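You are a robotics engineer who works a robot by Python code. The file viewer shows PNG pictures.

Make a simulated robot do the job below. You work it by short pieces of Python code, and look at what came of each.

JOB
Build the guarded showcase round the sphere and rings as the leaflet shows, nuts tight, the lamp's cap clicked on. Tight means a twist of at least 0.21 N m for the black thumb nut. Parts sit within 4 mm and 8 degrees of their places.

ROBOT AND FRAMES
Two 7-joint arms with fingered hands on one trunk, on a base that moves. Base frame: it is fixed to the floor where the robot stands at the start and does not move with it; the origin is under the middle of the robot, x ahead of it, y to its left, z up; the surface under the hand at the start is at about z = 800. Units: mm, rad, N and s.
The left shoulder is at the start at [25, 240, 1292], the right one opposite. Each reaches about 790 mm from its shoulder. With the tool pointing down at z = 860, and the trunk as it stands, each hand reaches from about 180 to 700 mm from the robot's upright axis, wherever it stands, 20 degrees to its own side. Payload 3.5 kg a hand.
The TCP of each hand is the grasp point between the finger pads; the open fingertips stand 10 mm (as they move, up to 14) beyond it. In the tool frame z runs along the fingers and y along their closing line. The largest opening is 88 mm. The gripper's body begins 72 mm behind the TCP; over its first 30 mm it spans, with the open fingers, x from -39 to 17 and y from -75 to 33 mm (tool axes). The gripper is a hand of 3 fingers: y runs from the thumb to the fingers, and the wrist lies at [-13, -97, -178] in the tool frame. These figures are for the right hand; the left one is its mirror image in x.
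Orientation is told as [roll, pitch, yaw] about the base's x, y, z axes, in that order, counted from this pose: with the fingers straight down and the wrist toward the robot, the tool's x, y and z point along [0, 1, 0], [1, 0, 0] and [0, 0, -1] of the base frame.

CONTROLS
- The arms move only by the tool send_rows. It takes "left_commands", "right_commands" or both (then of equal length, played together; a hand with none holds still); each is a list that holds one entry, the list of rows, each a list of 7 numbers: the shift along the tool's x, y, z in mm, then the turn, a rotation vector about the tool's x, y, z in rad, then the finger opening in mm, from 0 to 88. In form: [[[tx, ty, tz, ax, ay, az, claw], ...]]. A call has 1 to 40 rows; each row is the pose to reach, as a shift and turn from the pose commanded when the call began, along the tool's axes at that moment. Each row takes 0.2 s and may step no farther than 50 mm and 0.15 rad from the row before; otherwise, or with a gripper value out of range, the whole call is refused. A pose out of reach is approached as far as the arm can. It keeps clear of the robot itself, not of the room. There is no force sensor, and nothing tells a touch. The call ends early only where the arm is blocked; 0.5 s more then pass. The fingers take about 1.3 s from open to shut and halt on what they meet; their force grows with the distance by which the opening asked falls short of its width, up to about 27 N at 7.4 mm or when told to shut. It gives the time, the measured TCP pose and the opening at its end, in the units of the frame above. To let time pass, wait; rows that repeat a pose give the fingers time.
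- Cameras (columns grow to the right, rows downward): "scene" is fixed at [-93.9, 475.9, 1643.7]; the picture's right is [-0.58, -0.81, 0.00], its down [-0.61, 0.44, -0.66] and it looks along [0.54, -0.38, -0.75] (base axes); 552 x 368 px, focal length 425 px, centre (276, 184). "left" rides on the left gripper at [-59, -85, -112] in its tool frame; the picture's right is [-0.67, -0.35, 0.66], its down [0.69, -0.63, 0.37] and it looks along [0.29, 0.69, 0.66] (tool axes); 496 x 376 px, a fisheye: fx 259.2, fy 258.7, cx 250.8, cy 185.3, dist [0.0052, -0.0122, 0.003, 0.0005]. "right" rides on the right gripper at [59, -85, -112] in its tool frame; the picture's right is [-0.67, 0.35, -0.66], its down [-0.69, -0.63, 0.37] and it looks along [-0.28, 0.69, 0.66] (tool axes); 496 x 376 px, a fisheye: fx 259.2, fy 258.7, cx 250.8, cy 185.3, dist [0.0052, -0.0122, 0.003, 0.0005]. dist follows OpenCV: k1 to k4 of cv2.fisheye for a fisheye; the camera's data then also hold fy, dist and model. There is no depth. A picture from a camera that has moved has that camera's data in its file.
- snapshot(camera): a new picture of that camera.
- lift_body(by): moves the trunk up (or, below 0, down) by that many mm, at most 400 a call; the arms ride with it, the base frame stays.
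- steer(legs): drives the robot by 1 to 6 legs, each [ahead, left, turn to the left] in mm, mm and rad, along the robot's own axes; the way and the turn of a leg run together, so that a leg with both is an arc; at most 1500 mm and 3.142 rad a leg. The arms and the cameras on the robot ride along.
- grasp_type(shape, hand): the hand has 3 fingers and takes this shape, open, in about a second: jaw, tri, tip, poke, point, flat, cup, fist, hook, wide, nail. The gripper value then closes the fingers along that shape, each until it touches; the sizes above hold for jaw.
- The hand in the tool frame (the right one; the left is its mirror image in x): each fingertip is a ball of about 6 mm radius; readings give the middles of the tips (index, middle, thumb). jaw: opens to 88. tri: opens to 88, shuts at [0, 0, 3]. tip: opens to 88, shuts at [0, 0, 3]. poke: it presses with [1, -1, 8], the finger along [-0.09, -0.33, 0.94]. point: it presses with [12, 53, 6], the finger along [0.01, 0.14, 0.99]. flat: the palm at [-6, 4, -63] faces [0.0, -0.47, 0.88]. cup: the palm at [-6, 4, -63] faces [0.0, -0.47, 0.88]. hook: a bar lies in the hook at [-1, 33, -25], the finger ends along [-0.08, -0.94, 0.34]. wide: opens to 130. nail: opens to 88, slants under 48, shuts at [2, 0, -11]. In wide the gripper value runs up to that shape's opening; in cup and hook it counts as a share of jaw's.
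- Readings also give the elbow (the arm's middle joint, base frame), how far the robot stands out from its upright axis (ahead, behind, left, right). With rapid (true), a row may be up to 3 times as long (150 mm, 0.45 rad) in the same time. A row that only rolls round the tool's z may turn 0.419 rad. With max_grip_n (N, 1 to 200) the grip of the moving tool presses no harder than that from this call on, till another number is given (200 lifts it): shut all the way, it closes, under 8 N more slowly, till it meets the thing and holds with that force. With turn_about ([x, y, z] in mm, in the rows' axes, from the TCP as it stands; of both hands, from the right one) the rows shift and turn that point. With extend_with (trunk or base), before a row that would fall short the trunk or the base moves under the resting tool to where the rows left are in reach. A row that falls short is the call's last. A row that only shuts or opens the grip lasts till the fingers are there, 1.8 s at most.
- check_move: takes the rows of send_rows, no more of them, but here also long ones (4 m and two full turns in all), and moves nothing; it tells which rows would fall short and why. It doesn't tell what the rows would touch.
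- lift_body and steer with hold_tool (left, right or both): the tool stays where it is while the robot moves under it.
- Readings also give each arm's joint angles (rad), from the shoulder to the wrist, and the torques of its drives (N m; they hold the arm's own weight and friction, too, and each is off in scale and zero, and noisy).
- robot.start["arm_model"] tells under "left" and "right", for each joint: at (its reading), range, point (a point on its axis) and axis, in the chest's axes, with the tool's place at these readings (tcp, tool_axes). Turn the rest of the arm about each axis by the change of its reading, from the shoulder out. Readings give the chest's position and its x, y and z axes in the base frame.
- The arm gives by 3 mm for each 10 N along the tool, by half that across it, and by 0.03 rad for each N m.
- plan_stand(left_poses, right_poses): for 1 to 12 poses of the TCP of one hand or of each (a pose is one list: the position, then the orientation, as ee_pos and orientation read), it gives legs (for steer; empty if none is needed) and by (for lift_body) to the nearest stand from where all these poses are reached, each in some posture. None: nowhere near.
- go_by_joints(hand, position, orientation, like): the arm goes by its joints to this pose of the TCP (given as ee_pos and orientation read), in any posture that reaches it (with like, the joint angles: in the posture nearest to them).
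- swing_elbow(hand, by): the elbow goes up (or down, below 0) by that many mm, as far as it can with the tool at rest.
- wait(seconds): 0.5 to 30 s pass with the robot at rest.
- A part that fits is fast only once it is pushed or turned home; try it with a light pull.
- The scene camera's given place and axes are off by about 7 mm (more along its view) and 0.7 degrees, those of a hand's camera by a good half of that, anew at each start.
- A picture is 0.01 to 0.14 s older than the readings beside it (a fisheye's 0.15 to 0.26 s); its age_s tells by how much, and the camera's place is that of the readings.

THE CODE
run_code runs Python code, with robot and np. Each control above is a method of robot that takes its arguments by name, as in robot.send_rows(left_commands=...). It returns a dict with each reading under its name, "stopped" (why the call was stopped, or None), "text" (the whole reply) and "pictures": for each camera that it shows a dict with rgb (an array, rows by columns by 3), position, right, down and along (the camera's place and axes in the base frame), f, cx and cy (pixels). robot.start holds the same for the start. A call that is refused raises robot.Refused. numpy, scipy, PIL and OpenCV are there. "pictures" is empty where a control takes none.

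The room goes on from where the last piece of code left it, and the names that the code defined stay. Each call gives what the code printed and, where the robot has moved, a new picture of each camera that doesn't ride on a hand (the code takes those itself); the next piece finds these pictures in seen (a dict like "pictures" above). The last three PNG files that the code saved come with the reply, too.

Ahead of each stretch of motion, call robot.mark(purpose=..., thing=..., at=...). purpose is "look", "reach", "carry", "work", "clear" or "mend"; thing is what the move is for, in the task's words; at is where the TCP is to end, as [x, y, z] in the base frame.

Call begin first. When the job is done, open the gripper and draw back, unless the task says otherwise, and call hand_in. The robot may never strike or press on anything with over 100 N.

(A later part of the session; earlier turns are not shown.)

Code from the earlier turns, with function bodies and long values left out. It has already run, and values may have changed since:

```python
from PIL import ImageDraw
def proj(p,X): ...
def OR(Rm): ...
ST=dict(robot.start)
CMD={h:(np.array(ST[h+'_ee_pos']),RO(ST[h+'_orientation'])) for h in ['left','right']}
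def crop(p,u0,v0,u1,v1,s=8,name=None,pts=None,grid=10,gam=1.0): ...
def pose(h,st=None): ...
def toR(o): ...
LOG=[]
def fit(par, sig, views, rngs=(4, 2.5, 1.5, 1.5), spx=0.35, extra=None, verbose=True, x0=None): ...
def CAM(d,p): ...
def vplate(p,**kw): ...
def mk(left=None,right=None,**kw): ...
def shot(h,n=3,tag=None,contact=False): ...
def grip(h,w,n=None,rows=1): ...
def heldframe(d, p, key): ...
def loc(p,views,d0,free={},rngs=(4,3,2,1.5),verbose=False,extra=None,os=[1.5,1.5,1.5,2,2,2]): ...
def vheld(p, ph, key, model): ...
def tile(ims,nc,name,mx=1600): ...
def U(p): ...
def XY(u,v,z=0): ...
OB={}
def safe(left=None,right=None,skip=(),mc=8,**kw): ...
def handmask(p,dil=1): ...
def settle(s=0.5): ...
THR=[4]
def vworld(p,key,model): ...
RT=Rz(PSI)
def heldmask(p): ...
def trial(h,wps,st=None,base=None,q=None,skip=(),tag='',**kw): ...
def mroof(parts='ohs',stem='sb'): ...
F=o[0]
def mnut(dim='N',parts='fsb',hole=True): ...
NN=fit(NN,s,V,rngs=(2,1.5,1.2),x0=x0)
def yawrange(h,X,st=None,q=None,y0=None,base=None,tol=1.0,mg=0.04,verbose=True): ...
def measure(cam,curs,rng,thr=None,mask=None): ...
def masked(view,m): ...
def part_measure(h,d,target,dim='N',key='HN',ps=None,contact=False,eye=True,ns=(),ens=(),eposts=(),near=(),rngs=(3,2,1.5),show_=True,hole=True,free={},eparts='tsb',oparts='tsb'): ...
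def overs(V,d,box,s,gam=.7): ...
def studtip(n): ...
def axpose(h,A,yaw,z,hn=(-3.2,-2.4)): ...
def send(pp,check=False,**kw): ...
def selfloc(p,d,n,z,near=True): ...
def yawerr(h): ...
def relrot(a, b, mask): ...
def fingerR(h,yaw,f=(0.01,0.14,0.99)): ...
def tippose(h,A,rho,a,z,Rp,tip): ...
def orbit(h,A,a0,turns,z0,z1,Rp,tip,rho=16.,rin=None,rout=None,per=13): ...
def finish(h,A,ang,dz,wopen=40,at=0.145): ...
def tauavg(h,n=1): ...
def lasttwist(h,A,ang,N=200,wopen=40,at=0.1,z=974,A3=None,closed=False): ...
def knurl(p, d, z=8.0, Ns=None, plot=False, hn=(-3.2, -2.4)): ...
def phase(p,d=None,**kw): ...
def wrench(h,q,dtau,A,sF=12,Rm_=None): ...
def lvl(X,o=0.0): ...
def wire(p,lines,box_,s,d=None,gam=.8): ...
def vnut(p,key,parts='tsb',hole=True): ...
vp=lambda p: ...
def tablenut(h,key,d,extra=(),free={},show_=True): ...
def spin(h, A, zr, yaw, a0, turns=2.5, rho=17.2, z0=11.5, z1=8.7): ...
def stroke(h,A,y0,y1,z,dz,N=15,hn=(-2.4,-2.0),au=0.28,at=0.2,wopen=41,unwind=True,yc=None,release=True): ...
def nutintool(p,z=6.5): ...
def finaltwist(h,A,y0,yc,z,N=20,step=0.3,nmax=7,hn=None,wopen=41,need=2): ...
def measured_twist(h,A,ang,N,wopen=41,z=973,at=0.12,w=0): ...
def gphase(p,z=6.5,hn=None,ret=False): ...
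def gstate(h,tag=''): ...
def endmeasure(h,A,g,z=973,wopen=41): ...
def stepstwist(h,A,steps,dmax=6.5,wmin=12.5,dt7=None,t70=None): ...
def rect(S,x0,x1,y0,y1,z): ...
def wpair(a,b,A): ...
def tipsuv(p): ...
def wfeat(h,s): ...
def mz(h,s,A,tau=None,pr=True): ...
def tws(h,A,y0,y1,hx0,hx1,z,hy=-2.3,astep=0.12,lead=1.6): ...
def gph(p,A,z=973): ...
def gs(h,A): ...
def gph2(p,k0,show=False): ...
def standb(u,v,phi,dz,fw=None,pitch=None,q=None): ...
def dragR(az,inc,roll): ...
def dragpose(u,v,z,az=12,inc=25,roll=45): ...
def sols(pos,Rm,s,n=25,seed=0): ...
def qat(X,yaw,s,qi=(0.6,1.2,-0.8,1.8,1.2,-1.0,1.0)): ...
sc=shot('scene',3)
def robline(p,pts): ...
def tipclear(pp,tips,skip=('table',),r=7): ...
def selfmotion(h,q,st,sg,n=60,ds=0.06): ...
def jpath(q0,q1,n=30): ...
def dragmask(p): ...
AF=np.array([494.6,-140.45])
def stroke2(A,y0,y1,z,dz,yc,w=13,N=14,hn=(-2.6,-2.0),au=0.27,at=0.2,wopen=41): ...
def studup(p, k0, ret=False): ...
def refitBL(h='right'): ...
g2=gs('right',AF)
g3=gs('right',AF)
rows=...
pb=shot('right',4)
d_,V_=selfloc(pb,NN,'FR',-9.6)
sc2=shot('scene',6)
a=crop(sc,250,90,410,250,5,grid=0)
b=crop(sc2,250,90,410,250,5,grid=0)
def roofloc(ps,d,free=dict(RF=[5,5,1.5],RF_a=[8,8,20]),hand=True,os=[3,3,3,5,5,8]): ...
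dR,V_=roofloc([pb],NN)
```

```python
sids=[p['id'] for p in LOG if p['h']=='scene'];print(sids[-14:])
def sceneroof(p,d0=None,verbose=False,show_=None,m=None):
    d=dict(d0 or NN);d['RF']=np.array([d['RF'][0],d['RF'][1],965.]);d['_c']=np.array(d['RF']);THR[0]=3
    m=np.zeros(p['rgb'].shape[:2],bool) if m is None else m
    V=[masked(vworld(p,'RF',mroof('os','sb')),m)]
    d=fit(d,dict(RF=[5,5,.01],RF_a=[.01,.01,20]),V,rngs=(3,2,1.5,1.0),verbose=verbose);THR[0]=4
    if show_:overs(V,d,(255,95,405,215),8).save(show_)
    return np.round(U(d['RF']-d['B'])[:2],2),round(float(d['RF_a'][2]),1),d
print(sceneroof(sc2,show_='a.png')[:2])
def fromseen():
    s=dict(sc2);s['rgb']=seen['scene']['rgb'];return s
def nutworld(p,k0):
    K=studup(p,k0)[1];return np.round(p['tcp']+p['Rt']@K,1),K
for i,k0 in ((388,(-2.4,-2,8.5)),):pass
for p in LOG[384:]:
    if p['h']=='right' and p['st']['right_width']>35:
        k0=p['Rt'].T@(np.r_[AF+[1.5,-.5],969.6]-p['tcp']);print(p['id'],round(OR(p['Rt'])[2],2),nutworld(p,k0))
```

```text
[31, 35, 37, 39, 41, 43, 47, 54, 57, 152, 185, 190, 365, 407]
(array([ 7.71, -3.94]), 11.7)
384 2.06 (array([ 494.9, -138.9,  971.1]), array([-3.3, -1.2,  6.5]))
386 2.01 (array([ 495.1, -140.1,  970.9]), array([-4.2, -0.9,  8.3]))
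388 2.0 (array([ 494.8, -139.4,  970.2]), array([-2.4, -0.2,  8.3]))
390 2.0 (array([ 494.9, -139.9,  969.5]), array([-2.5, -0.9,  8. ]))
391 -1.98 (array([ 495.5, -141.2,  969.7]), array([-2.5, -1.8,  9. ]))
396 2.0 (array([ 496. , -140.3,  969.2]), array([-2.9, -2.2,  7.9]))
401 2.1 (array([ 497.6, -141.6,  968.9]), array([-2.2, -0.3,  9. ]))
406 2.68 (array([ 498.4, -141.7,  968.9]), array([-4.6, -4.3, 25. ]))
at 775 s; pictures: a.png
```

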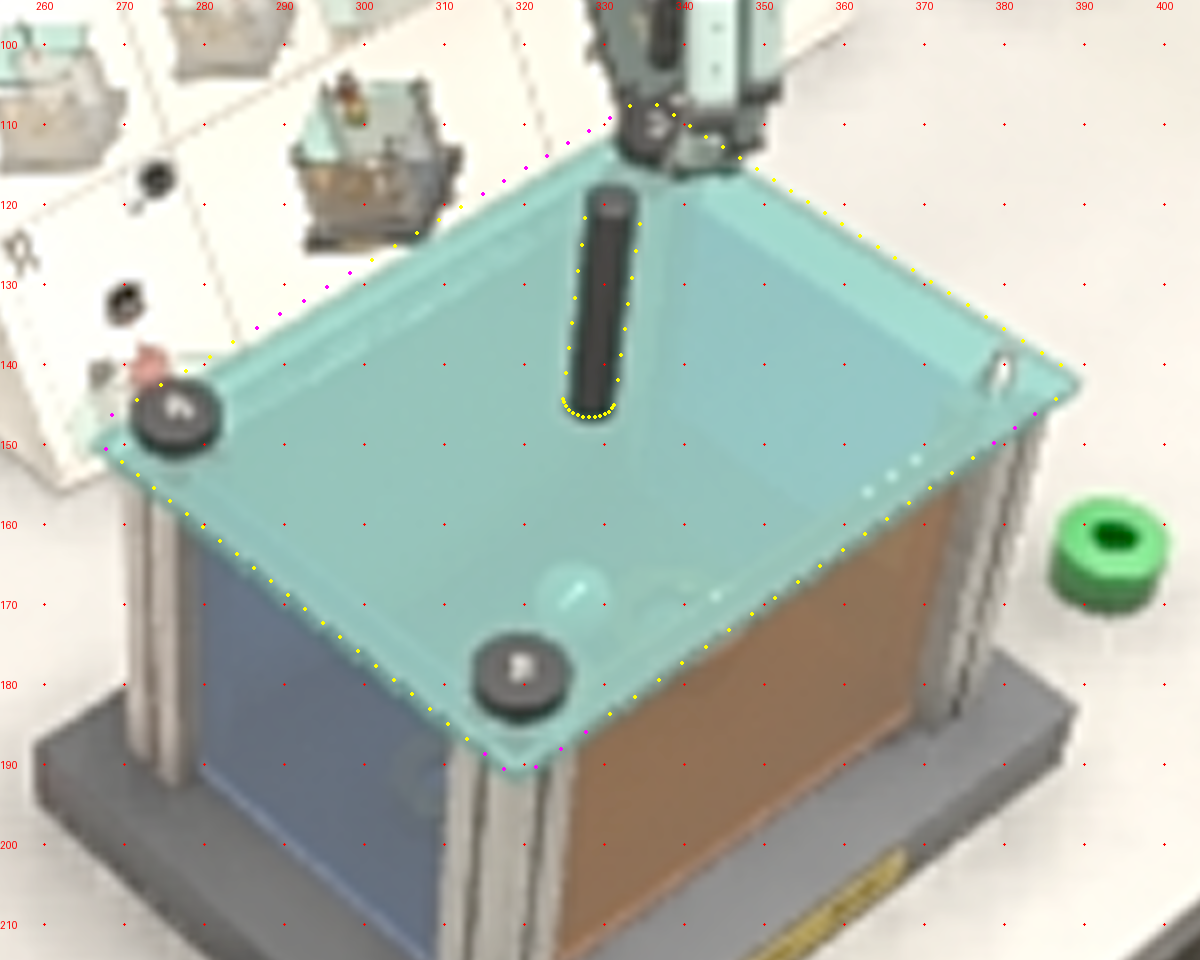

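```python
def roofrel(p,d0=None,free=dict(RF=[5,5,.2],RF_a=[2,2,20]),show_=False,os=[3,3,3,6,6,8]):
    d=dict(d0 or NN);d['RF']=np.array([d['RF'][0],d['RF'][1],964.7]);d['RF_a']=np.array([0,0,d['RF_a'][2]]);d['_c']=np.array(d['RF']);THR[0]=3
    handmask(p);m=p['mask'].copy();LOG[p['id']]['mask']=np.zeros_like(m)
    V=[masked(vworld(p,'RF',mroof('os','sb')),m),masked(vplate(p,pegs='',centre=False,holes=()),m)]
    d=loc(p,V,d,free=free,os=os,rngs=(5,4,3,2,1.5,1.2));THR[0]=4
    n=[];e=[]
    for v in V:
        cam,cs=v(d);M=measure(cam,cs,1.2,mask=LOG[cam['id']].get('mask'));r=((proj(cam,np.vstack([c.X for c in cs]))-M['q'])*M['n']).sum(1)[M['ok']];n.append(len(r));e.append(round(float(np.sqrt(np.mean(r**2))),2) if len(r) else None)
    print(p['id'],p['h'],'yaw',round(OR(p['Rt'])[2],2),'roof-plate uv',np.round(U(d['RF']-d['B']),2),np.round(d['RF_a'],1),'n',n,'rms',e,'own',np.round(d['o%d'%p['id']],1))
    return d,V
for i in (346,356,360,364,366,384,386,388,390,391,396,401,406):dR,V_=roofrel(LOG[i])
```

```text
346 right yaw 1.45 roof-plate uv [  2.02   0.2  135.6 ] [-0.1  0.1 -0.3] n [27, 16] rms [0.12, 0.06] own [-0.2 -0.  -0.2  1.1 -0.9 -0.4]
356 right yaw 0.71 roof-plate uv [ -1.36   1.32 135.6 ] [ 0.4 -0.1 -1.7] n [52, 25] rms [0.15, 0.26] own [ 0.3  0.4 -1.9 -0.9  1.8  2.8]
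360 right yaw 0.9 roof-plate uv [  1.14  -0.77 135.58] [  0.   -0.5 -36.4] n [43, 22] rms [0.28, 0.17] own [ 0.2  0.   1.8 -1.   3.8  0.7]
364 right yaw 1.15 roof-plate uv [  0.35   0.38 135.6 ] [  0.3   1.  -13.4] n [35, 17] rms [0.33, 0.16] own [-1.9  0.8 -1.4 -0.9 -6.   0.1]
366 right yaw 1.7 roof-plate uv [ -0.24   4.43 135.55] [ 0.4  0.8 -1.4] n [41, 42] rms [0.26, 0.14] own [-1.8 -0.6  0.8 -0.2 -3.6 -1. ]
384 right yaw 2.06 roof-plate uv [ -0.53   5.28 135.62] [  2.2  -1.7 -13.9] n [60, 27] rms [0.38, 0.16] own [  2.9   3.1   4.7 -12.4  13.4   3.2]
386 right yaw 2.01 roof-plate uv [  0.97   5.04 135.56] [  2.1  -2.2 -14.2] n [64, 27] rms [0.31, 0.22] own [  4.5   4.3   3.8 -14.1  15.7   4.4]
388 right yaw 2.0 roof-plate uv [ -0.21   5.26 135.57] [  2.1  -1.8 -12.2] n [59, 25] rms [0.32, 0.13] own [  3.    3.7   3.9 -12.2  13.3   3.8]
390 right yaw 2.0 roof-plate uv [  0.12   5.51 135.59] [  2.8  -2.  -11.9] n [59, 26] rms [0.35, 0.17] own [  3.4   4.4   4.2 -14.9  14.2   4.4]
391 right yaw -1.98 roof-plate uv [ -1.43   0.6  135.63] [-0.1  0.5 -3.7] n [37, 15] rms [0.19, 0.18] own [-1.  -0.6 -1.3  0.6 -0.1  0.7]
396 right yaw 2.0 roof-plate uv [ -1.35   1.05 135.66] [-0.5  0.2 -1.6] n [85, 26] rms [0.25, 0.12] own [ 0.1  0.9 -0.5 -1.2 -0.1  1.2]
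401 right yaw 2.1 roof-plate uv [ -0.78   0.79 135.67] [-0.3  0.2  1.9] n [81, 28] rms [0.21, 0.16] own [-0.8  1.4 -0.3 -2.2  0.2  1.1]
406 right yaw 2.68 roof-plate uv [  2.11   3.72 135.56] [  0.8   0.2 -10.5] n [52, 38] rms [0.26, 0.26] own [-0.3  1.8  2.2 -6.   1.9 -0.4]
at 775 s; pictures: none, as the robot has not moved
```

```python
robot.mark(purpose='work',thing='far-right thumb nut',at=[497,-141,977])
AF2=np.array([497.6,-141.2])
n=14;v=np.ones(n);v[0]=v[-1]=.5;s=np.cumsum(v)/v.sum()
rows=[axpose('right',AF+(AF2-AF)*min(1,3*a),2.68+(5.7-2.68)*a,994-(994-979)*a**2,(-3.2,-1.0))+(42.,) for a in s]
print(send({'right':rows},True,rapid=True)[:25]);send({'right':rows},rapid=True);settle()
pb2=shot('right',5);k0=pb2['Rt'].T@(np.r_[AF2,969.6]-pb2['tcp']);print(np.round(k0,1),nutworld(pb2,k0),phase(pb2,hn=k0[:2],z=k0[2]),mz('right',ST,AF2))
dR,V_=roofrel(pb2);tile([crop(pb2,190,190,300,280,6,grid=0,gam=.6),overs(V_,dR,(0,0,496,376),1.6)],2,'a.png')
```

```text
every row is in reach
rig
[-2.6 -0.6  8.3] (array([ 500.8, -141.2,  968.5]), array([-0.8,  2. ,  9.4])) (-2.8, 0.09) (-0.015234543616173636, array([-0.01, -0.01,  0.02]), array([-0.2 ,  0.  , -1.11]), array([0.01, 0.02, 0.  ]))
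408 right yaw -0.58 roof-plate uv [  3.58  -1.33 135.61] [-1.2  1.  -1.4] n [33, 7] rms [0.36, 0.17] own [-0.4 -2.5 -1.6  7.7 -9.2 -0.4]
at 779 s; pictures: scene, a.png
```

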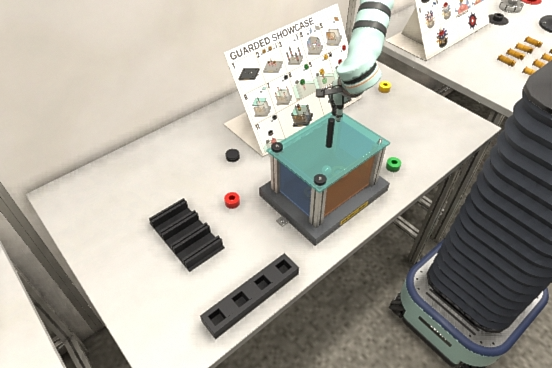

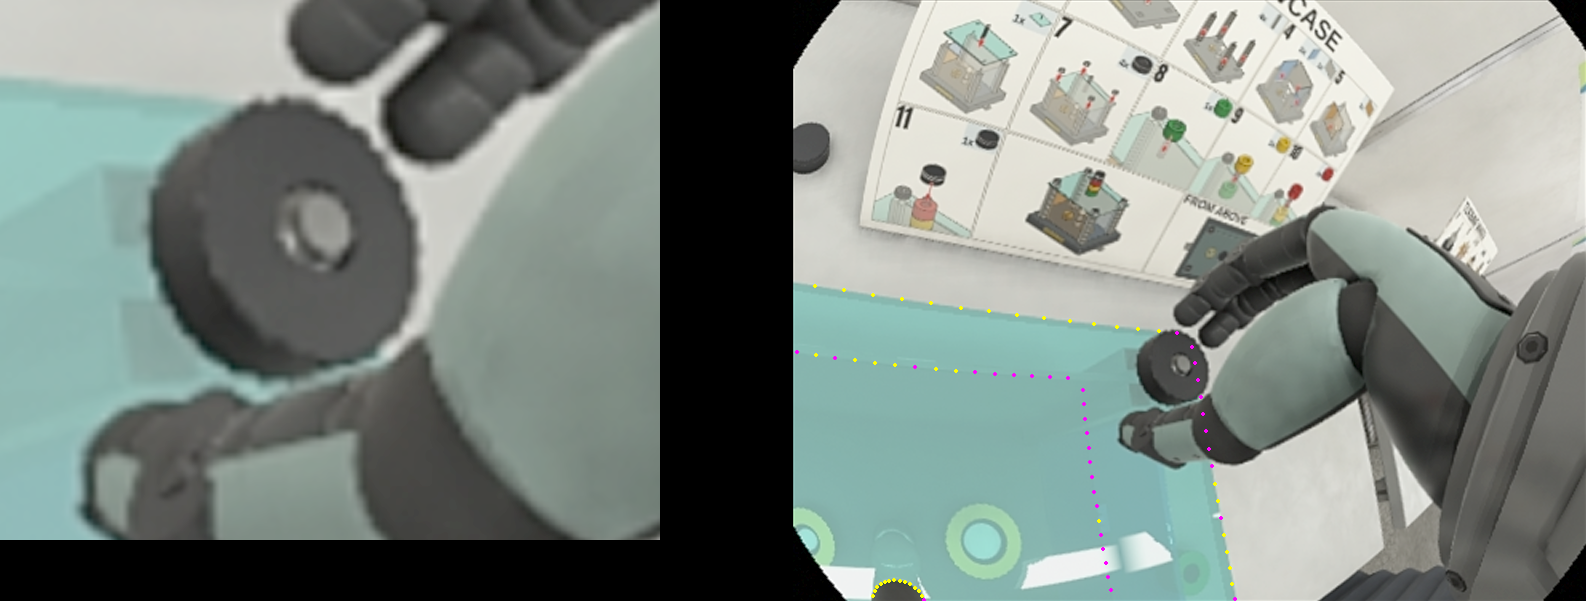

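```python
AF3=AF2+(toR(5.7)@np.array([2.0,2.6,0]))[:2];print(AF3)
send({'right':[axpose('right',AF3,5.7,z,(-3.2,-1.0))+(w,) for z,w in((978,38.),(977.4,33.))]})
grip('right',11,19,rows=2);g0=gs('right',AF3)
send({'right':tws('right',AF3,5.7,5.45,-3.2,1.5,977.2,hy=-0.8,lead=1.5)});g1=gs('right',AF3)
tile([crop(x,200,190,300,280,7,grid=0,gam=.6) for x in (g0,g1)],2,'a.png')
```

```text
[ 500.87 -140.96]
grip right 18.1 [[5.2, 10.9, 1.2], [-9.1, 14.5, 2.8], [0.8, -18.0, 2.9]]
yaw -33.4 w 17.9 [[4.5, 10.2, 2.4], [-9.6, 14.0, 2.4], [1.8, -18.2, 2.9]] nut [-5.   0.2  4.4] Mz 0.08 0.04 Fx -2.7 Fy 4.1 phase (-1.7, 0.15, array([-4.6,  0.3,  7.8]))
yaw -47.7 w 17.2 [[5.8, 9.8, 2.7], [-9.3, 15.6, 1.9], [-1.5, -17.2, 0.9]] nut [-3.   0.1  4.7] Mz -0.05 -0.06 Fx -10.4 Fy 2.8 phase (-2.4, 0.21, array([-2.8,  0.6,  7.7]))
at 783 s; pictures: scene, a.png
```

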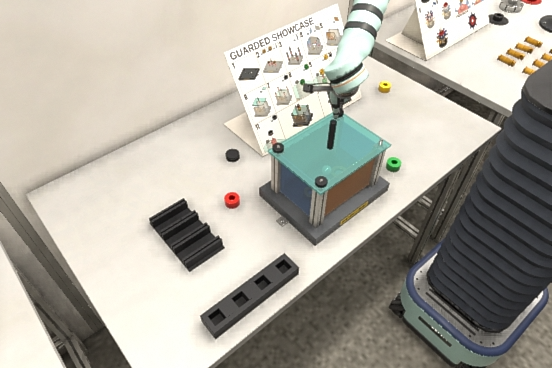

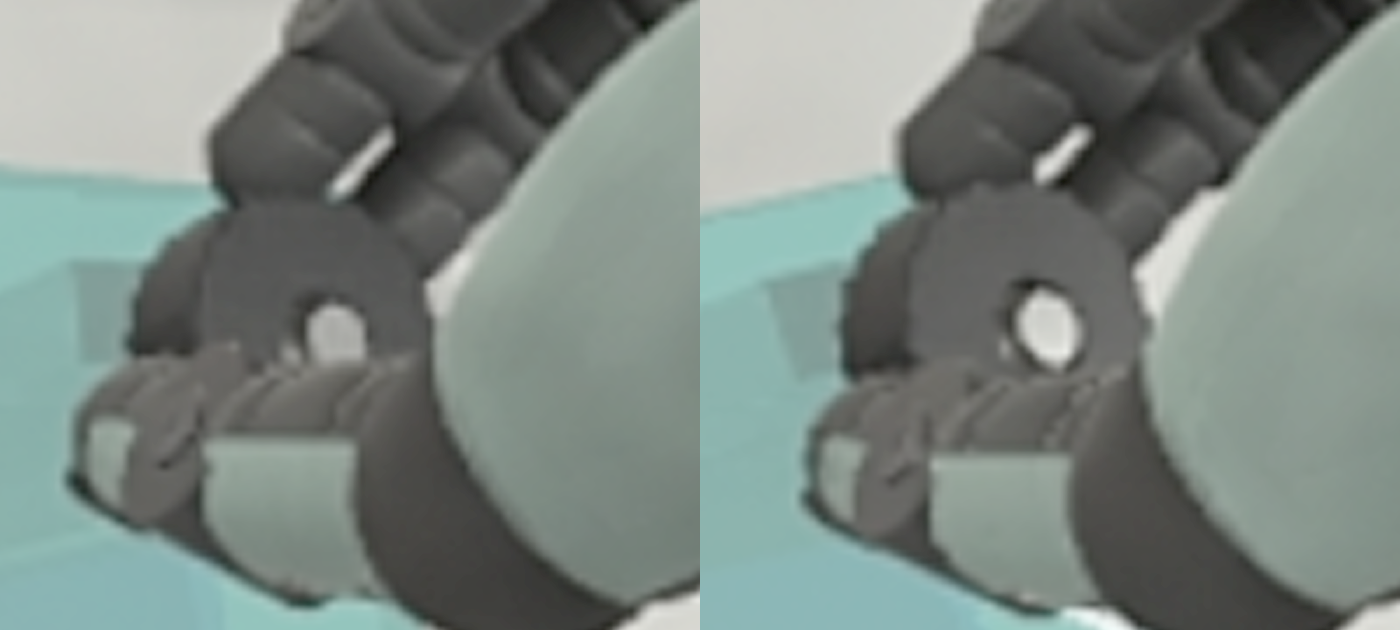

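```python
def quick(h,A):
    m=mz(h,ST,A);print('yaw',round(np.degrees(OR(CMD[h][1])[2]),1),'w',ST[h+'_width'],ST[h+'_fingertips'],'nut',np.round(pose(h)[1].T@(np.r_[A[:2],973]-pose(h)[0]),1),'Mz',round(m[0],2),'Fx',round(m[3][1]/.18,1),'Fy',round(-m[3][0]/.18,1));return m[0]
send({'right':tws('right',AF3,5.45,5.27,1.5,2.5,977.2,hy=-0.5,astep=0.09,lead=1.5)});quick('right',AF3)
g2=shot('right',2,contact=True);print(gph2(g2,(-3,-1,7.5)),gph2(g1,(-4,-2,7)))
tile([crop(x,200,190,300,280,7,grid=0,gam=.6) for x in (g1,g2)],2,'a.png')
```

```text
yaw -58.1 w 16.7 [[6.2, 9.0, 2.3], [-9.0, 16.5, 3.3], [-2.9, -16.8, 3.2]] nut [-3.3 -0.5  4.9] Mz -0.28 Fx -11.7 Fy 3.9
(None, array([-3. , -1.3,  7.6])) (-4.1, 0.04, 68, array([-4.6, -2.2,  7.1]))
at 785 s; pictures: scene, a.png
```

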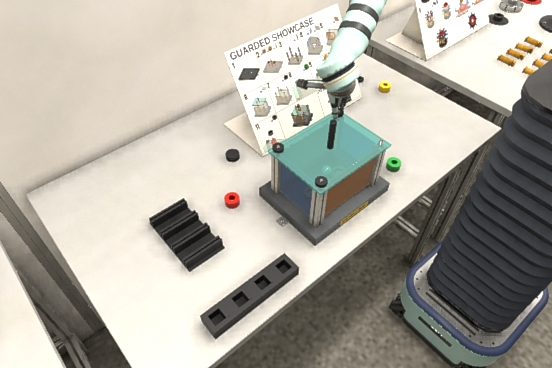

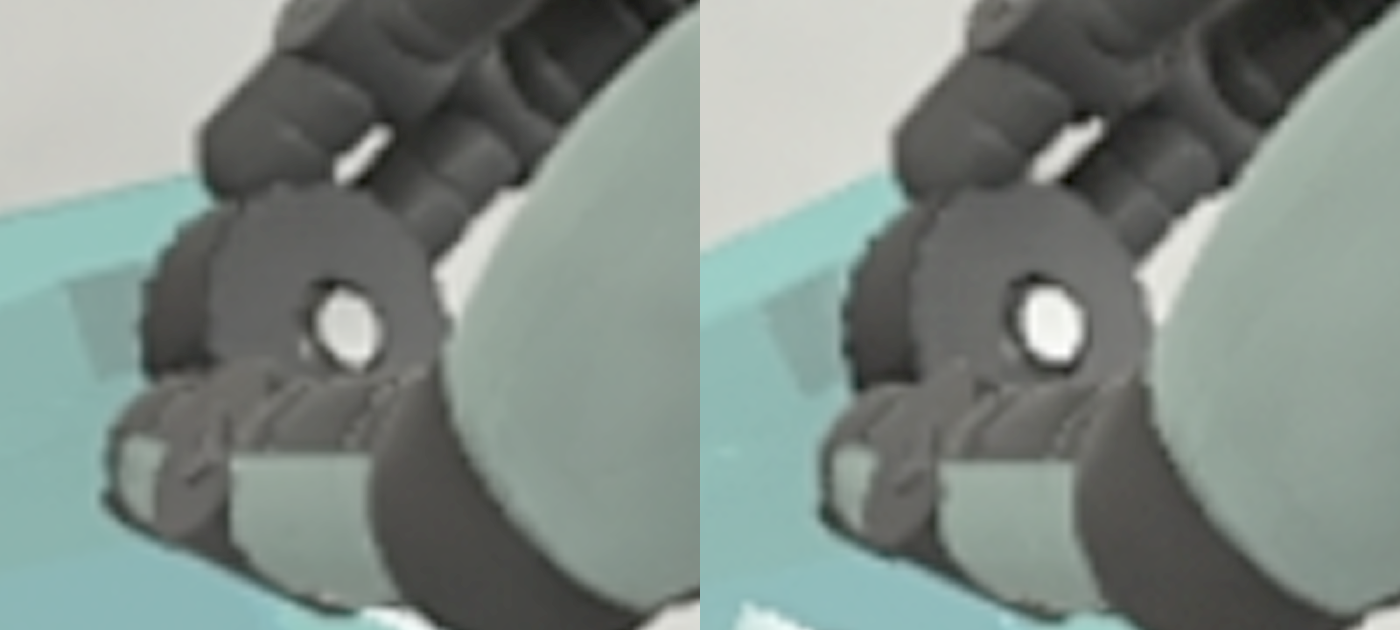

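```python
quick('right',AF3)
send({'right':tws('right',AF3,5.27,5.18,2.5,2.8,977.2,hy=-0.5,astep=0.09,lead=1.5)});quick('right',AF3);q=ST['right_joint angles'];tq=np.array(ST['right_joint torques']);tp=np.array(ST['right_fingertips'])
g3=shot('right',1,contact=True)
if tp[2,1]<-12:
    rows=[axpose('right',AF3,5.2,977.4,(hx,-1.0))+(w,) for hx,w in ((0,22.),(-2.0,33.),(-2.0,42.),(-2.0,42.))]
    send({'right':rows},max_grip_n=200);settle();quick('right',AF3);wrench('right',q,tq-np.array(ST['right_joint torques']),np.r_[AF3,973])
    pb3=shot('right',5);k0=pb3['Rt'].T@(np.r_[AF3-[3,2],969.6]-pb3['tcp']);nw,K=nutworld(pb3,k0);print(np.round(k0,1),nw,K,phase(pb3,hn=K[:2],z=K[2]),'before',phase(pb2,hn=(-0.8,2.0),z=9.4))
    tile([crop(x,200,190,300,280,7,grid=0,gam=.6) for x in (g3,pb3)],2,'a.png')
```

```text
yaw -58.1 w 16.7 [[6.2, 9.0, 2.3], [-9.0, 16.5, 3.3], [-2.9, -16.8, 3.2]] nut [-3.3 -0.5  4.9] Mz -0.28 Fx -11.7 Fy 3.9
yaw -63.2 w 16.9 [[5.4, 6.3, 1.0], [-9.0, 14.8, 2.0], [7.7, -8.3, -0.2]] nut [-4.7 -1.9  2.7] Mz -0.22 Fx -13.2 Fy -0.3
at 785 s; pictures: scene
```

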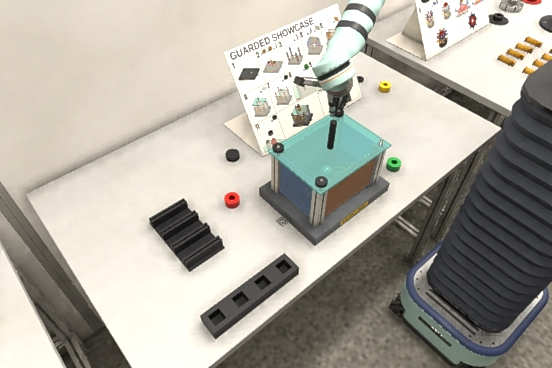

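```python
robot.mark(purpose='clear',thing='far-right thumb nut',at=[498,-141,1000])
rows=[axpose('right',AF3,5.18,z,(hx,hy))+(w,) for hx,hy,z,w in((-1,-3,977.5,11.),(-4,-6,979,11.),(-5,-8,985,11.),(-5,-8,992,13.),(-4,-6,994,28.),(-3,-3,994,42.),(-1,0,994,42.),(0,1,994,42.))]
send({'right':rows},max_grip_n=200);settle();print(ST['right_fingertips'],ST['right_width'])
pb3=shot('right',5);k0=pb3['Rt'].T@(np.r_[AF3-[3,2],969.6]-pb3['tcp']);nw,K=nutworld(pb3,k0);print(np.round(k0,1),nw,K,phase(pb3,hn=K[:2],z=K[2]),'before',phase(pb2,hn=(-0.8,2.0),z=9.4),studup(pb3,K))
dR,V_=roofrel(pb3);tile([crop(pb3,170,190,290,290,6,grid=0,gam=.6),overs(V_,dR,(0,0,496,376),1.6)],2,'a.png')
sc3=shot('scene',6);print(sceneroof(sc3)[:2])
```

```text
[[5.1, 26.2, 4.5], [-8.5, 26.2, 3.1], [-0.1, -27.0, 3.0]] 39.2
[-3.6  0.8 26.3] [ 497.2 -142.1  969.4] [-3.8 -0.2 26.5] (-4.2, 0.11) before (-2.8, 0.09) (0.1, array([-3.7, -0.3, 26.5]))
413 right yaw -1.1 roof-plate uv [ -0.88   0.11 135.59] [-0.   0.2  0.7] n [30, 17] rms [0.15, 0.1] own [-0.6 -0.   0.   0.3 -0.4 -1.9]
(array([ 0.95, -1.97]), -3.5)
at 788 s; pictures: scene, a.png
```

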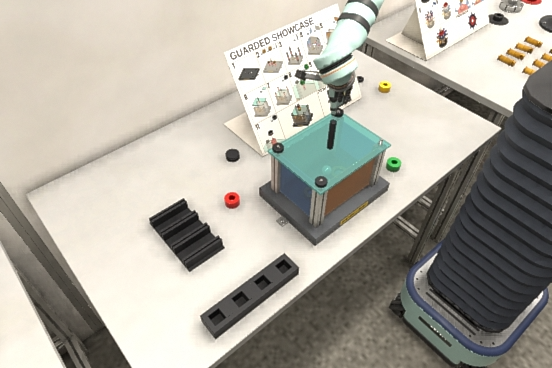

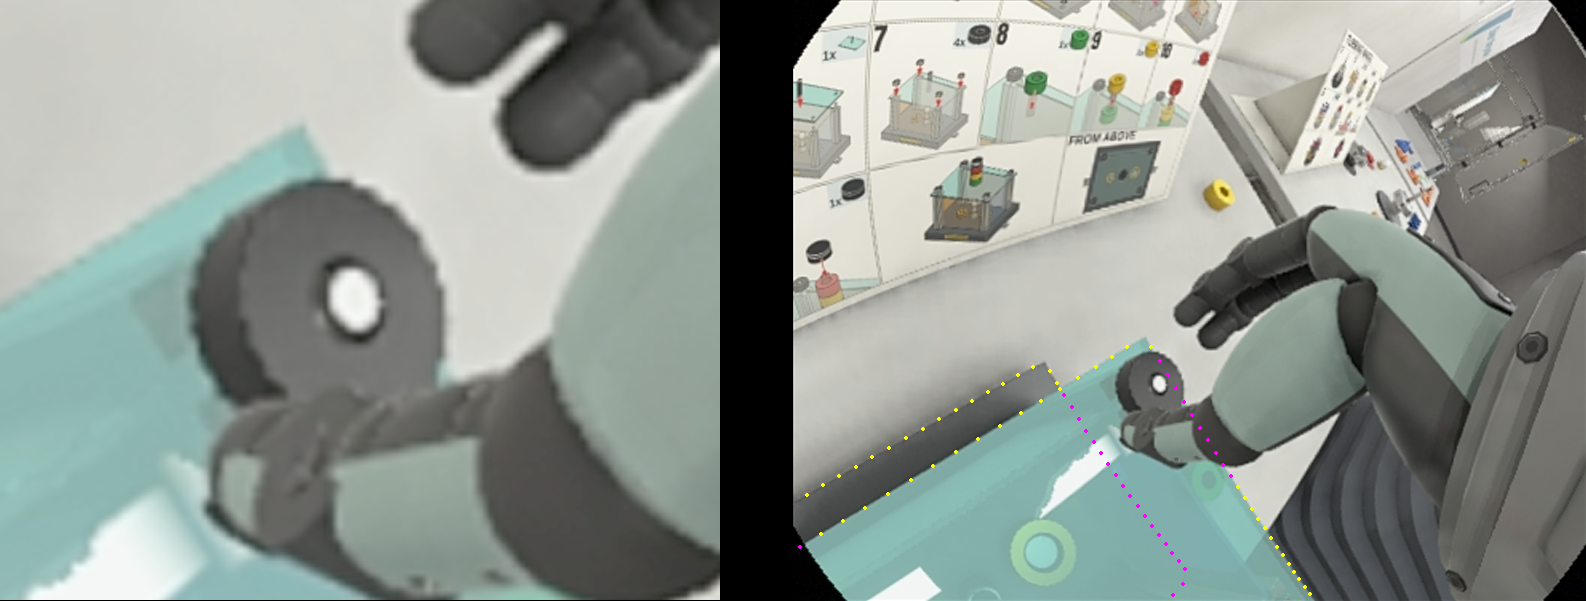

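```python
def studview(p,K,s=22):
    d=dict(NN);d['o%d'%p['id']]=np.zeros(6);d['K']=np.array(K,float);d['K_a']=np.zeros(2);c,Rq=heldframe(d,p,'K');cam=CAM(d,p);t=np.linspace(0,2*np.pi,16,endpoint=False)
    X=lambda r,z:c+np.c_[r*np.cos(t),r*np.sin(t),np.full(16,8.8+z)]@Rq.T;uv=proj(cam,c+Rq[:,2]*8.8);b=(int(uv[0]-12),int(uv[1]-12),int(uv[0]+12),int(uv[1]+12));im=crop(cam,*b,s,grid=0,gam=.6);dr=ImageDraw.Draw(im)
    for r,z,col in((4.35,0,(255,0,0)),(2.9,1.9,(0,255,0))):
        for u,v in proj(cam,X(r,z)):x,y=(u-b[0]+.5)*s,(v-b[1]+.5)*s;dr.ellipse([x-2,y-2,x+2,y+2],fill=col)
    dr.text((4,4),str(p['id']),fill=(255,255,0));return im
ims=[]
for i,k0 in((364,(-2.4,-1.8,8.3)),(388,(-2.4,-.2,8.3)),(401,(-2.2,-.3,9)),(406,(-4.6,-4.3,25)),(408,(-.8,2,9.4)),(413,(-3.8,-.2,26.5))):
    ims.append(studview(LOG[i],studup(LOG[i],k0)[1]))
tile(ims,3,'a.png')
```

```text
at 788 s; pictures: a.png
```

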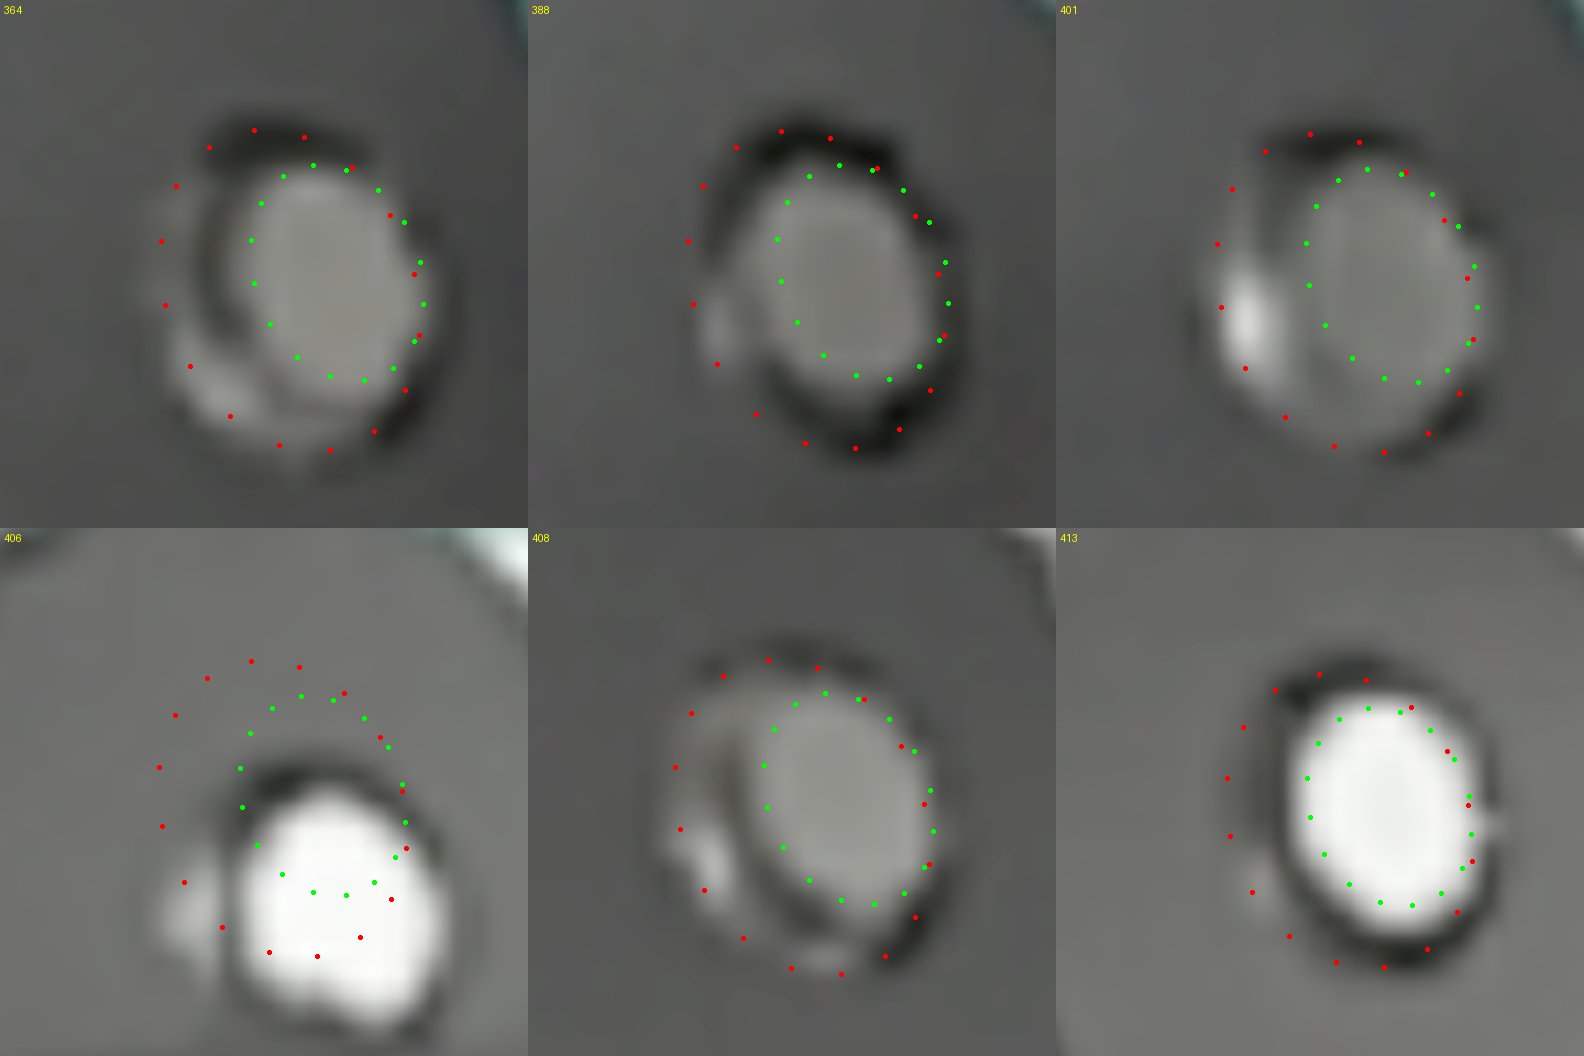

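```python
OB['nutFR']=(np.r_[F['TFR'][:2],973.3],np.array([14,14,7.]),RT);del OB['N3']
P3=NN['N3']
wE=[(CMD['right'][0]+[0,-5,20],5.1,44),(XY(520,-330,1020),3.8,46),(XY(600,-500,940),2.5,48),axpose('right',P3,1.8,850)+(46,),axpose('right',P3,1.8,815)+(42,14)]
qE,bE=trial('right',wE,skip=('table','roof','nutFR','studFR','postFR'),astep=0.14);tipclear(mk(None,wE)['right'],[(0,30,3),(0,-30,3)],skip=('table','roof','nutFR','studFR','postFR'))
wF=[(bE[0]+[0,0,40],1.8,0),(XY(560,-470,930),2.6,0),(XY(400,-300,1025),4.4,0),axpose('right',F['TNR'],5.7,1012)+(0,),axpose('right',F['TNR'],6.5,998)+(0,)]
qF,bF=trial('right',wF,base=bE,q=qE,skip=('table','roof','studNR','postNR'),astep=0.145)
yawrange('right',np.r_[F['TNR'][:2],980],q=qF,y0=6.5-2*np.pi)
```

```text
28 rows; max err 0.4 at 24 sw 454 566 margins [0.82 0.75 1.   0.74 0.69 0.74 2.29] maxstep 0.19
  right elbow z min 1230 end [ 606.24 -566.66 1230.34] q [-0.25  1.25 -1.24  0.77  0.45  1.01  0.4 ] | clear {'leaflet': (26, 'knuckle', 23)}
  tips {'rear': (43, 1, 0), 'leaflet': (22, 0, 24), 'lbase': (32, 0, 29)}
 35 rows; max err 0.4 at 17 sw 392 554 margins [0.82 0.78 0.63 0.63 0.27 0.78 2.1 ] maxstep 0.2
  right elbow z min 1256 end [ 473.37 -262.37 1360.94] q [ 1.41  0.96 -1.94  1.89 -2.59  1.79 -0.91] | clear {'leaflet': (25, 'knuckle', 1)}
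    q5 (0.62, array([ 1.4 ,  1.  , -2.04,  1.99, -2.81,  1.61, -1.  ]), array([ 484., -269., 1361.]))
    q7 (-4.18, array([ 0.06,  0.91, -0.3 ,  1.96, -2.61,  1.16,  2.89]), array([ 557., -483., 1158.]))
at 788 s; pictures: none, as the robot has not moved
```

```python
wE=[(CMD['right'][0]+[0,-5,20],5.1,44),(XY(520,-340,1020),3.8,46),(XY(615,-530,935),2.45,48),axpose('right',P3+XY(0,-6)[:2],1.8,850)+(46,),axpose('right',P3,1.8,815)+(42,14)]
robot.mark(purpose='reach',thing='black thumb nut',at=[float(v) for v in axpose('right',P3,1.8,809.5)[0]])
safe(right=wE,skip=('table','roof','nutFR','studFR','postFR'),astep=0.14);settle()
dN,t,p=tablenut('right','N3',NN);print(ST['right_fingertips'])
```

```text
28 rows: every row is in reach
  right elbow z min 1231 end [ 606.59 -562.71 1230.59] q [-0.22  1.25 -1.3   0.77  0.5   1.02  0.38] | clear {'leaflet': (35, 'knuckle', 26)}
t 794.4
right cmd [ 734.1  -472.64  815.  ] [0.  0.  1.8] read-cmd [0.2  0.54 1.3 ] [-4.  3.  2.] fk-cmd [ 0.42 -1.08  1.27] w 42.2 
   elb [605.7, -561.1, 1233.4] q [-0.22, 1.258, -1.309, 0.778, 0.508, 1.028, 0.374] tau [-1.76, 14.95, 0.47, -2.57, 0.05, 0.29, 0.05]
err [ 0.41 -0.26  0.23] N3 [ 737.92 -473.75] table point in tool [-3.16 -1.57 15.9 ]
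[[5.3, 26.9, 2.5], [-8.6, 26.5, 3.0], [0.5, -27.3, 1.3]]
at 795 s; pictures: scene, a.png
```

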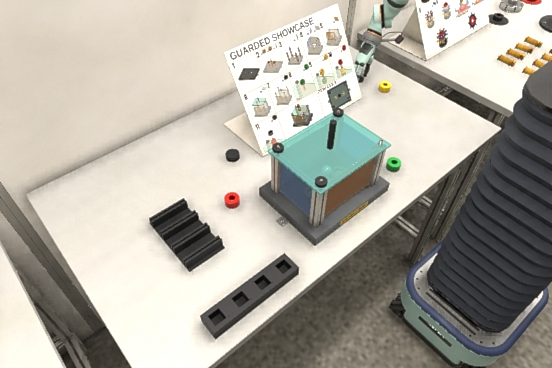

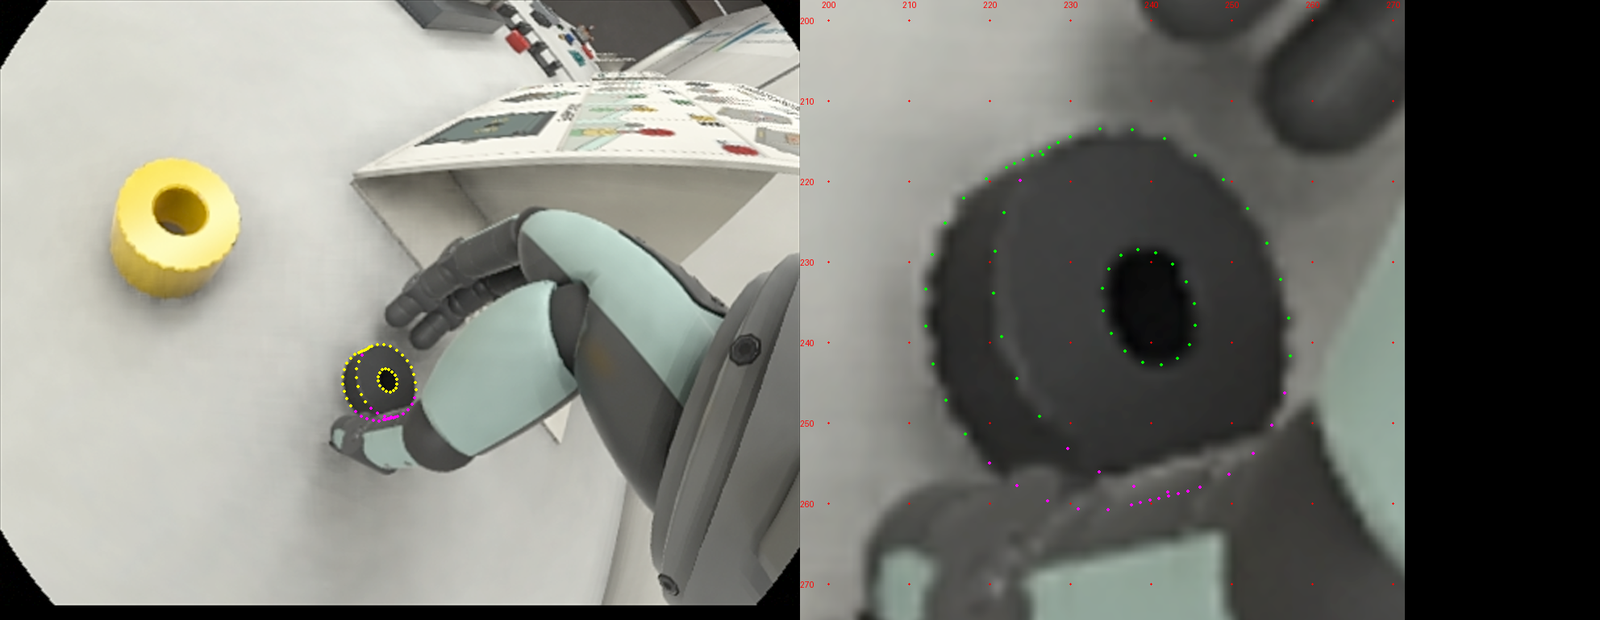

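```python
Rm=CMD['right'][1];dp=Rm@(t-np.array([-3.0,-1.8,10.7]));print(dp)
send({'right':[(CMD['right'][0]+dp*a,Rm,w) for a,w in((0.6,40.),(1,37.),(1,36.))]})
grip('right',0,8);settle()
pg=shot('right',4);heldmask(pg);d=dict(dN);d['o%d'%pg['id']]=np.zeros(6);d['HN']=np.array([-3,-1.8,6.5]);d['HN_a']=np.zeros(2)
d=fit(d,dict(HN=[2,2,3],HN_a=30),[vheld(pg,pg,'HN',mnut(parts='tsb'))],rngs=(3,2,1.5),verbose=False);print('free range',np.round(d['HN'],2),np.round(d['HN_a']),'expected z',round(pg['tcp'][2]-803.2,1))
robot.mark(purpose='carry',thing='black thumb nut',at=[float(v) for v in np.r_[F['TNR'][:2],990]])
ANR=F['TNR'][:2]+[-2.8,0.8]
wF=[(CMD['right'][0]+XY(0,-4,40),1.8,0,20),(XY(580,-510,925),2.55,0),(XY(410,-310,1025),4.4,0),axpose('right',ANR,5.7,1012)+(0,),axpose('right',ANR,6.5,997)+(0,)]
safe(right=wF,skip=('table','roof','studNR','postNR'),astep=0.145);settle();print(ST['right_fingertips'])
NN['HN']=np.array([-2.9,-1.5,6.5]);NN['HN_a']=np.zeros(2)
dM,c,Rq=part_measure('right',NN,studtip('NR'),eye=False,ns=('NR',),near=None)
```

```text
[ 0.1   0.26 -5.2 ]
grip right 26.5 [[5.0, 17.9, 2.3], [-8.8, 17.9, 2.6], [0.0, -19.6, 3.1]]
free range [-3.42 -2.1   5.47] [ 0. -3.] expected z 6.4
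36 rows: every row is in reach
  right elbow z min 1237 end [ 472.11 -262.48 1357.84] q [ 1.39  0.95 -1.92  1.87 -2.6   1.81 -0.92] | clear {'leaflet': (31, 'knuckle', 2)}
t 805.6
right cmd [ 357.08 -150.12  997.  ] [0.   0.   0.22] read-cmd [ 0.12 -0.08 -0.2 ] [ 1. -3. -1.] fk-cmd [ 0.35 -0.73  2.55] w 20.0 
   elb [474.5, -261.9, 1359.4] q [1.403, 0.955, -1.934, 1.892, -2.595, 1.805, -0.897] tau [10.52, 4.97, 4.17, 0.54, -0.21, 0.11, 0.07]
[[5.6, 12.6, 2.9], [-9.0, 15.7, 3.5], [0.3, -16.7, 2.3]]
err [ 1.05 -2.25 -0.88] in tool [-3.59 -2.36  4.59] [-40. -10.] | bottom - target [-1.6  -1.75 13.11] tilt [-45.  -2.] {}
at 806 s; pictures: scene, b.png, a.png
```

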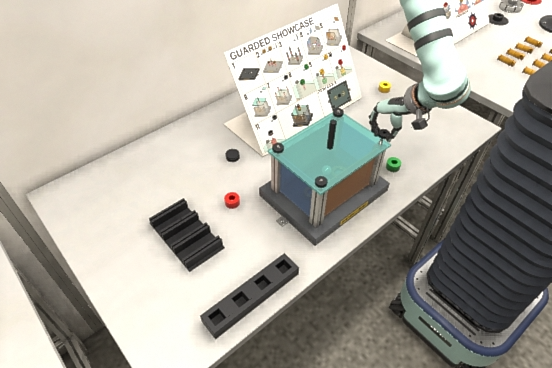

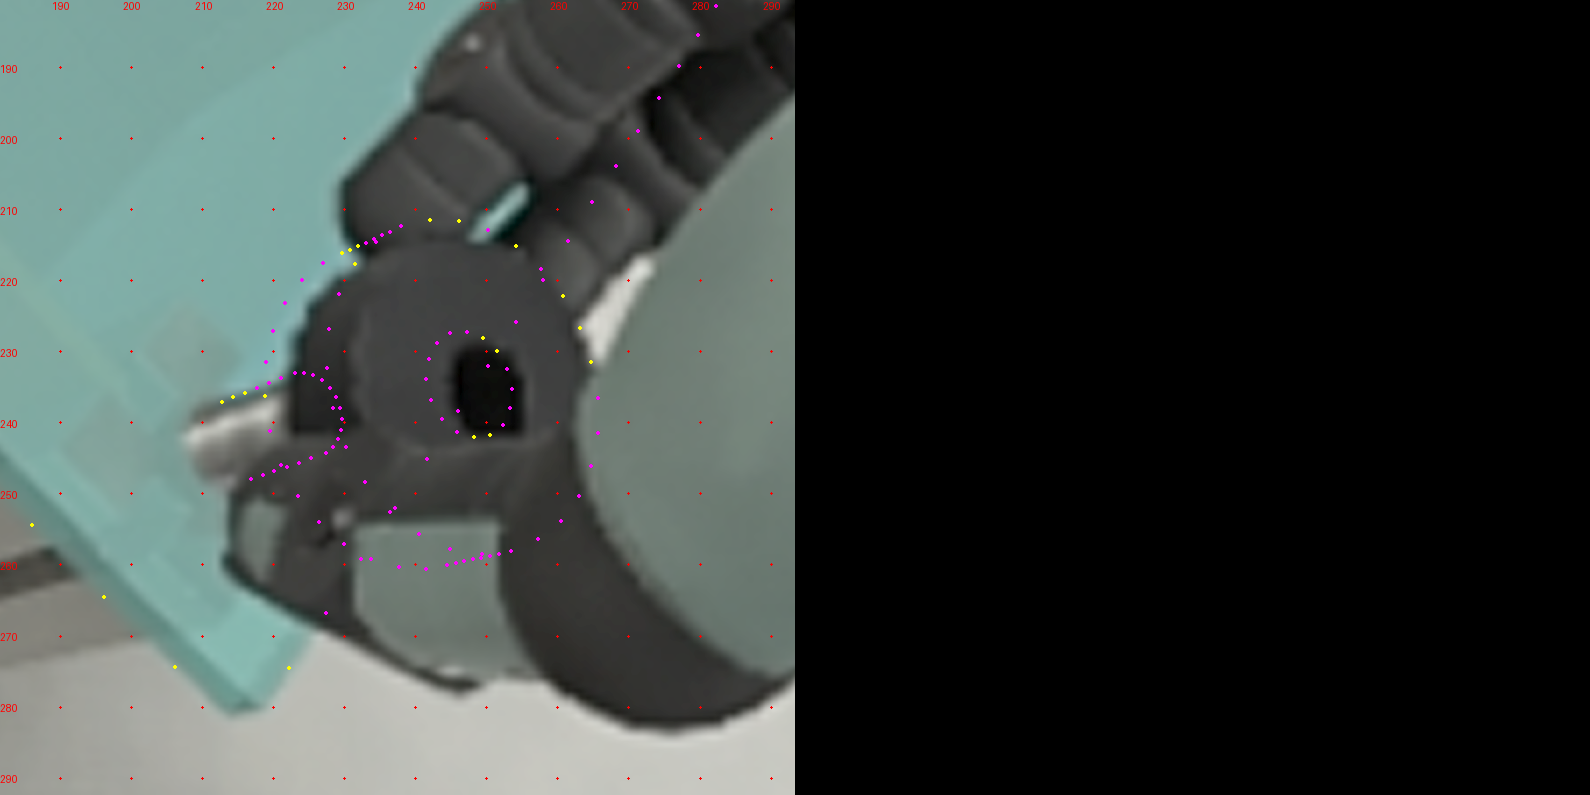

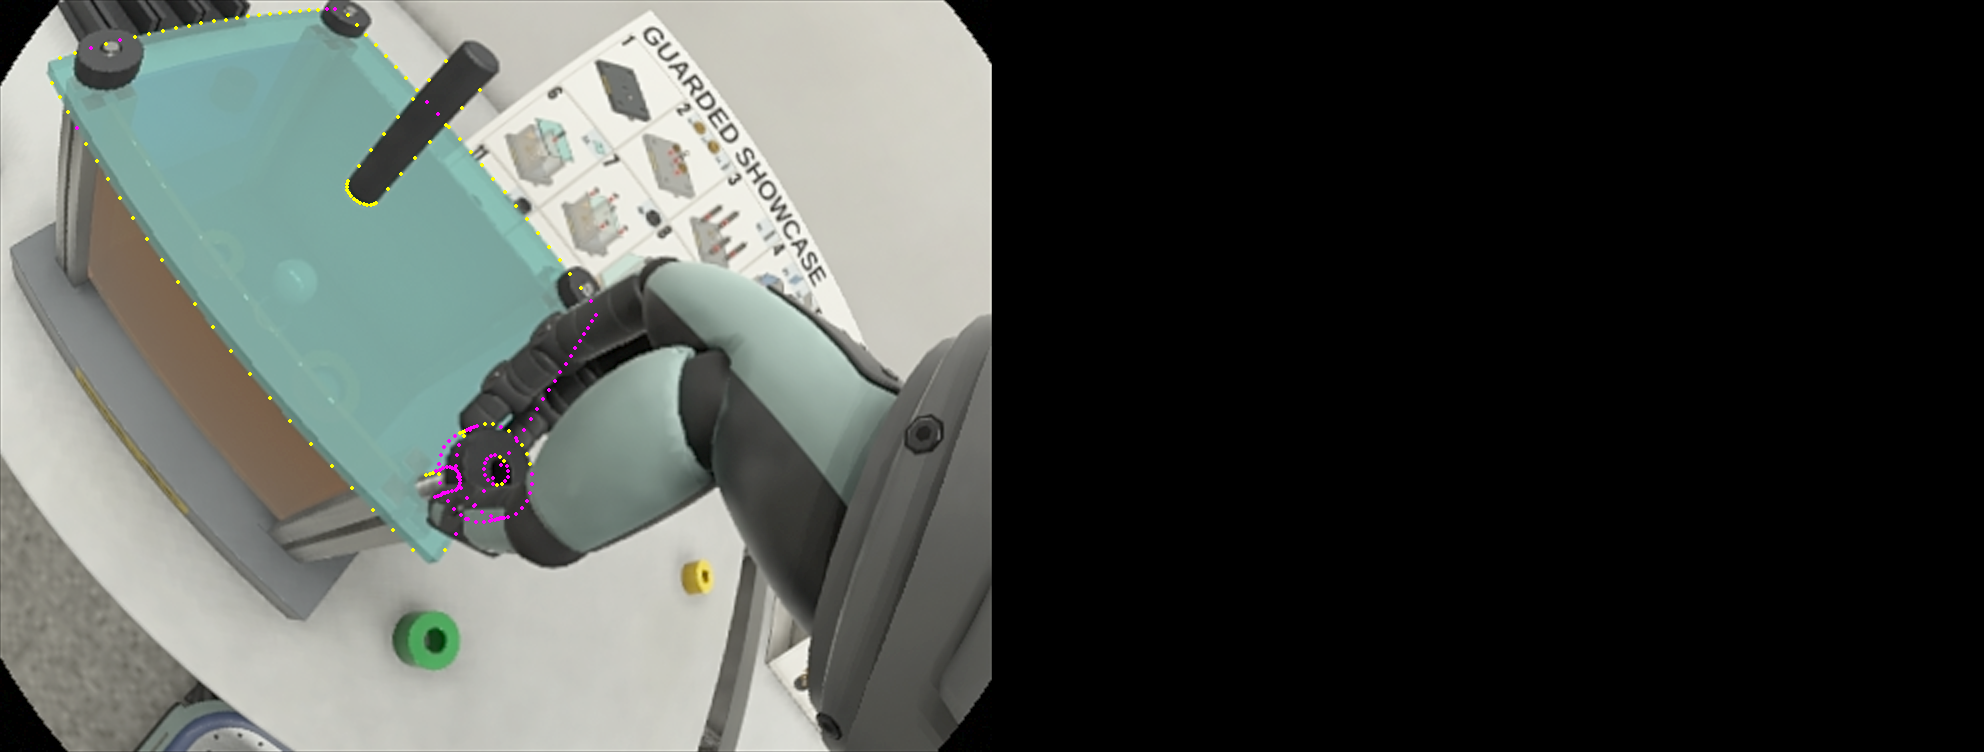

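```python
ph=dM['_ps'][0];ims=[]
for k0,hole in (((-6.5,-1,6.0),True),((-6.0,-2,5.0),True),((-7,0,7.0),True),((-6.5,-1,6.0),False)):
    d_=dict(NN);d_['HN']=np.array(k0);d_['HN_a']=np.zeros(2)
    dM,c,Rq=part_measure('right',d_,studtip('NR'),eye=False,ns=('NR',),near=None,ps=[ph],hole=hole,show_=hole and k0[0]==-7)
print(ST['right_fingertips'])
```

```text
err [ 1.06 -2.23 -0.92] in tool [-5.47 -2.1   4.98] [16. 26.] | bottom - target [-0.93 -3.52 12.67] tilt [ 17. -26.] {}
err [ 1.06 -2.23 -0.92] in tool [-5.31 -2.4   4.62] [20. 25.] | bottom - target [-1.26 -3.43 13.03] tilt [ 20. -23.] {}
err [ 1.06 -2.23 -0.92] in tool [-5.53 -1.99  5.11] [14. 25.] | bottom - target [-0.81 -3.55 12.55] tilt [ 15. -25.] {}
err [ 1.06 -2.23 -0.92] in tool [-5.76 -1.63  5.5 ] [24.  9.] | bottom - target [-0.41 -3.69 12.15] tilt [21. -7.] {}
[[5.6, 12.6, 2.9], [-9.0, 15.7, 3.5], [0.3, -16.7, 2.3]]
at 806 s; pictures: b.png, a.png
```

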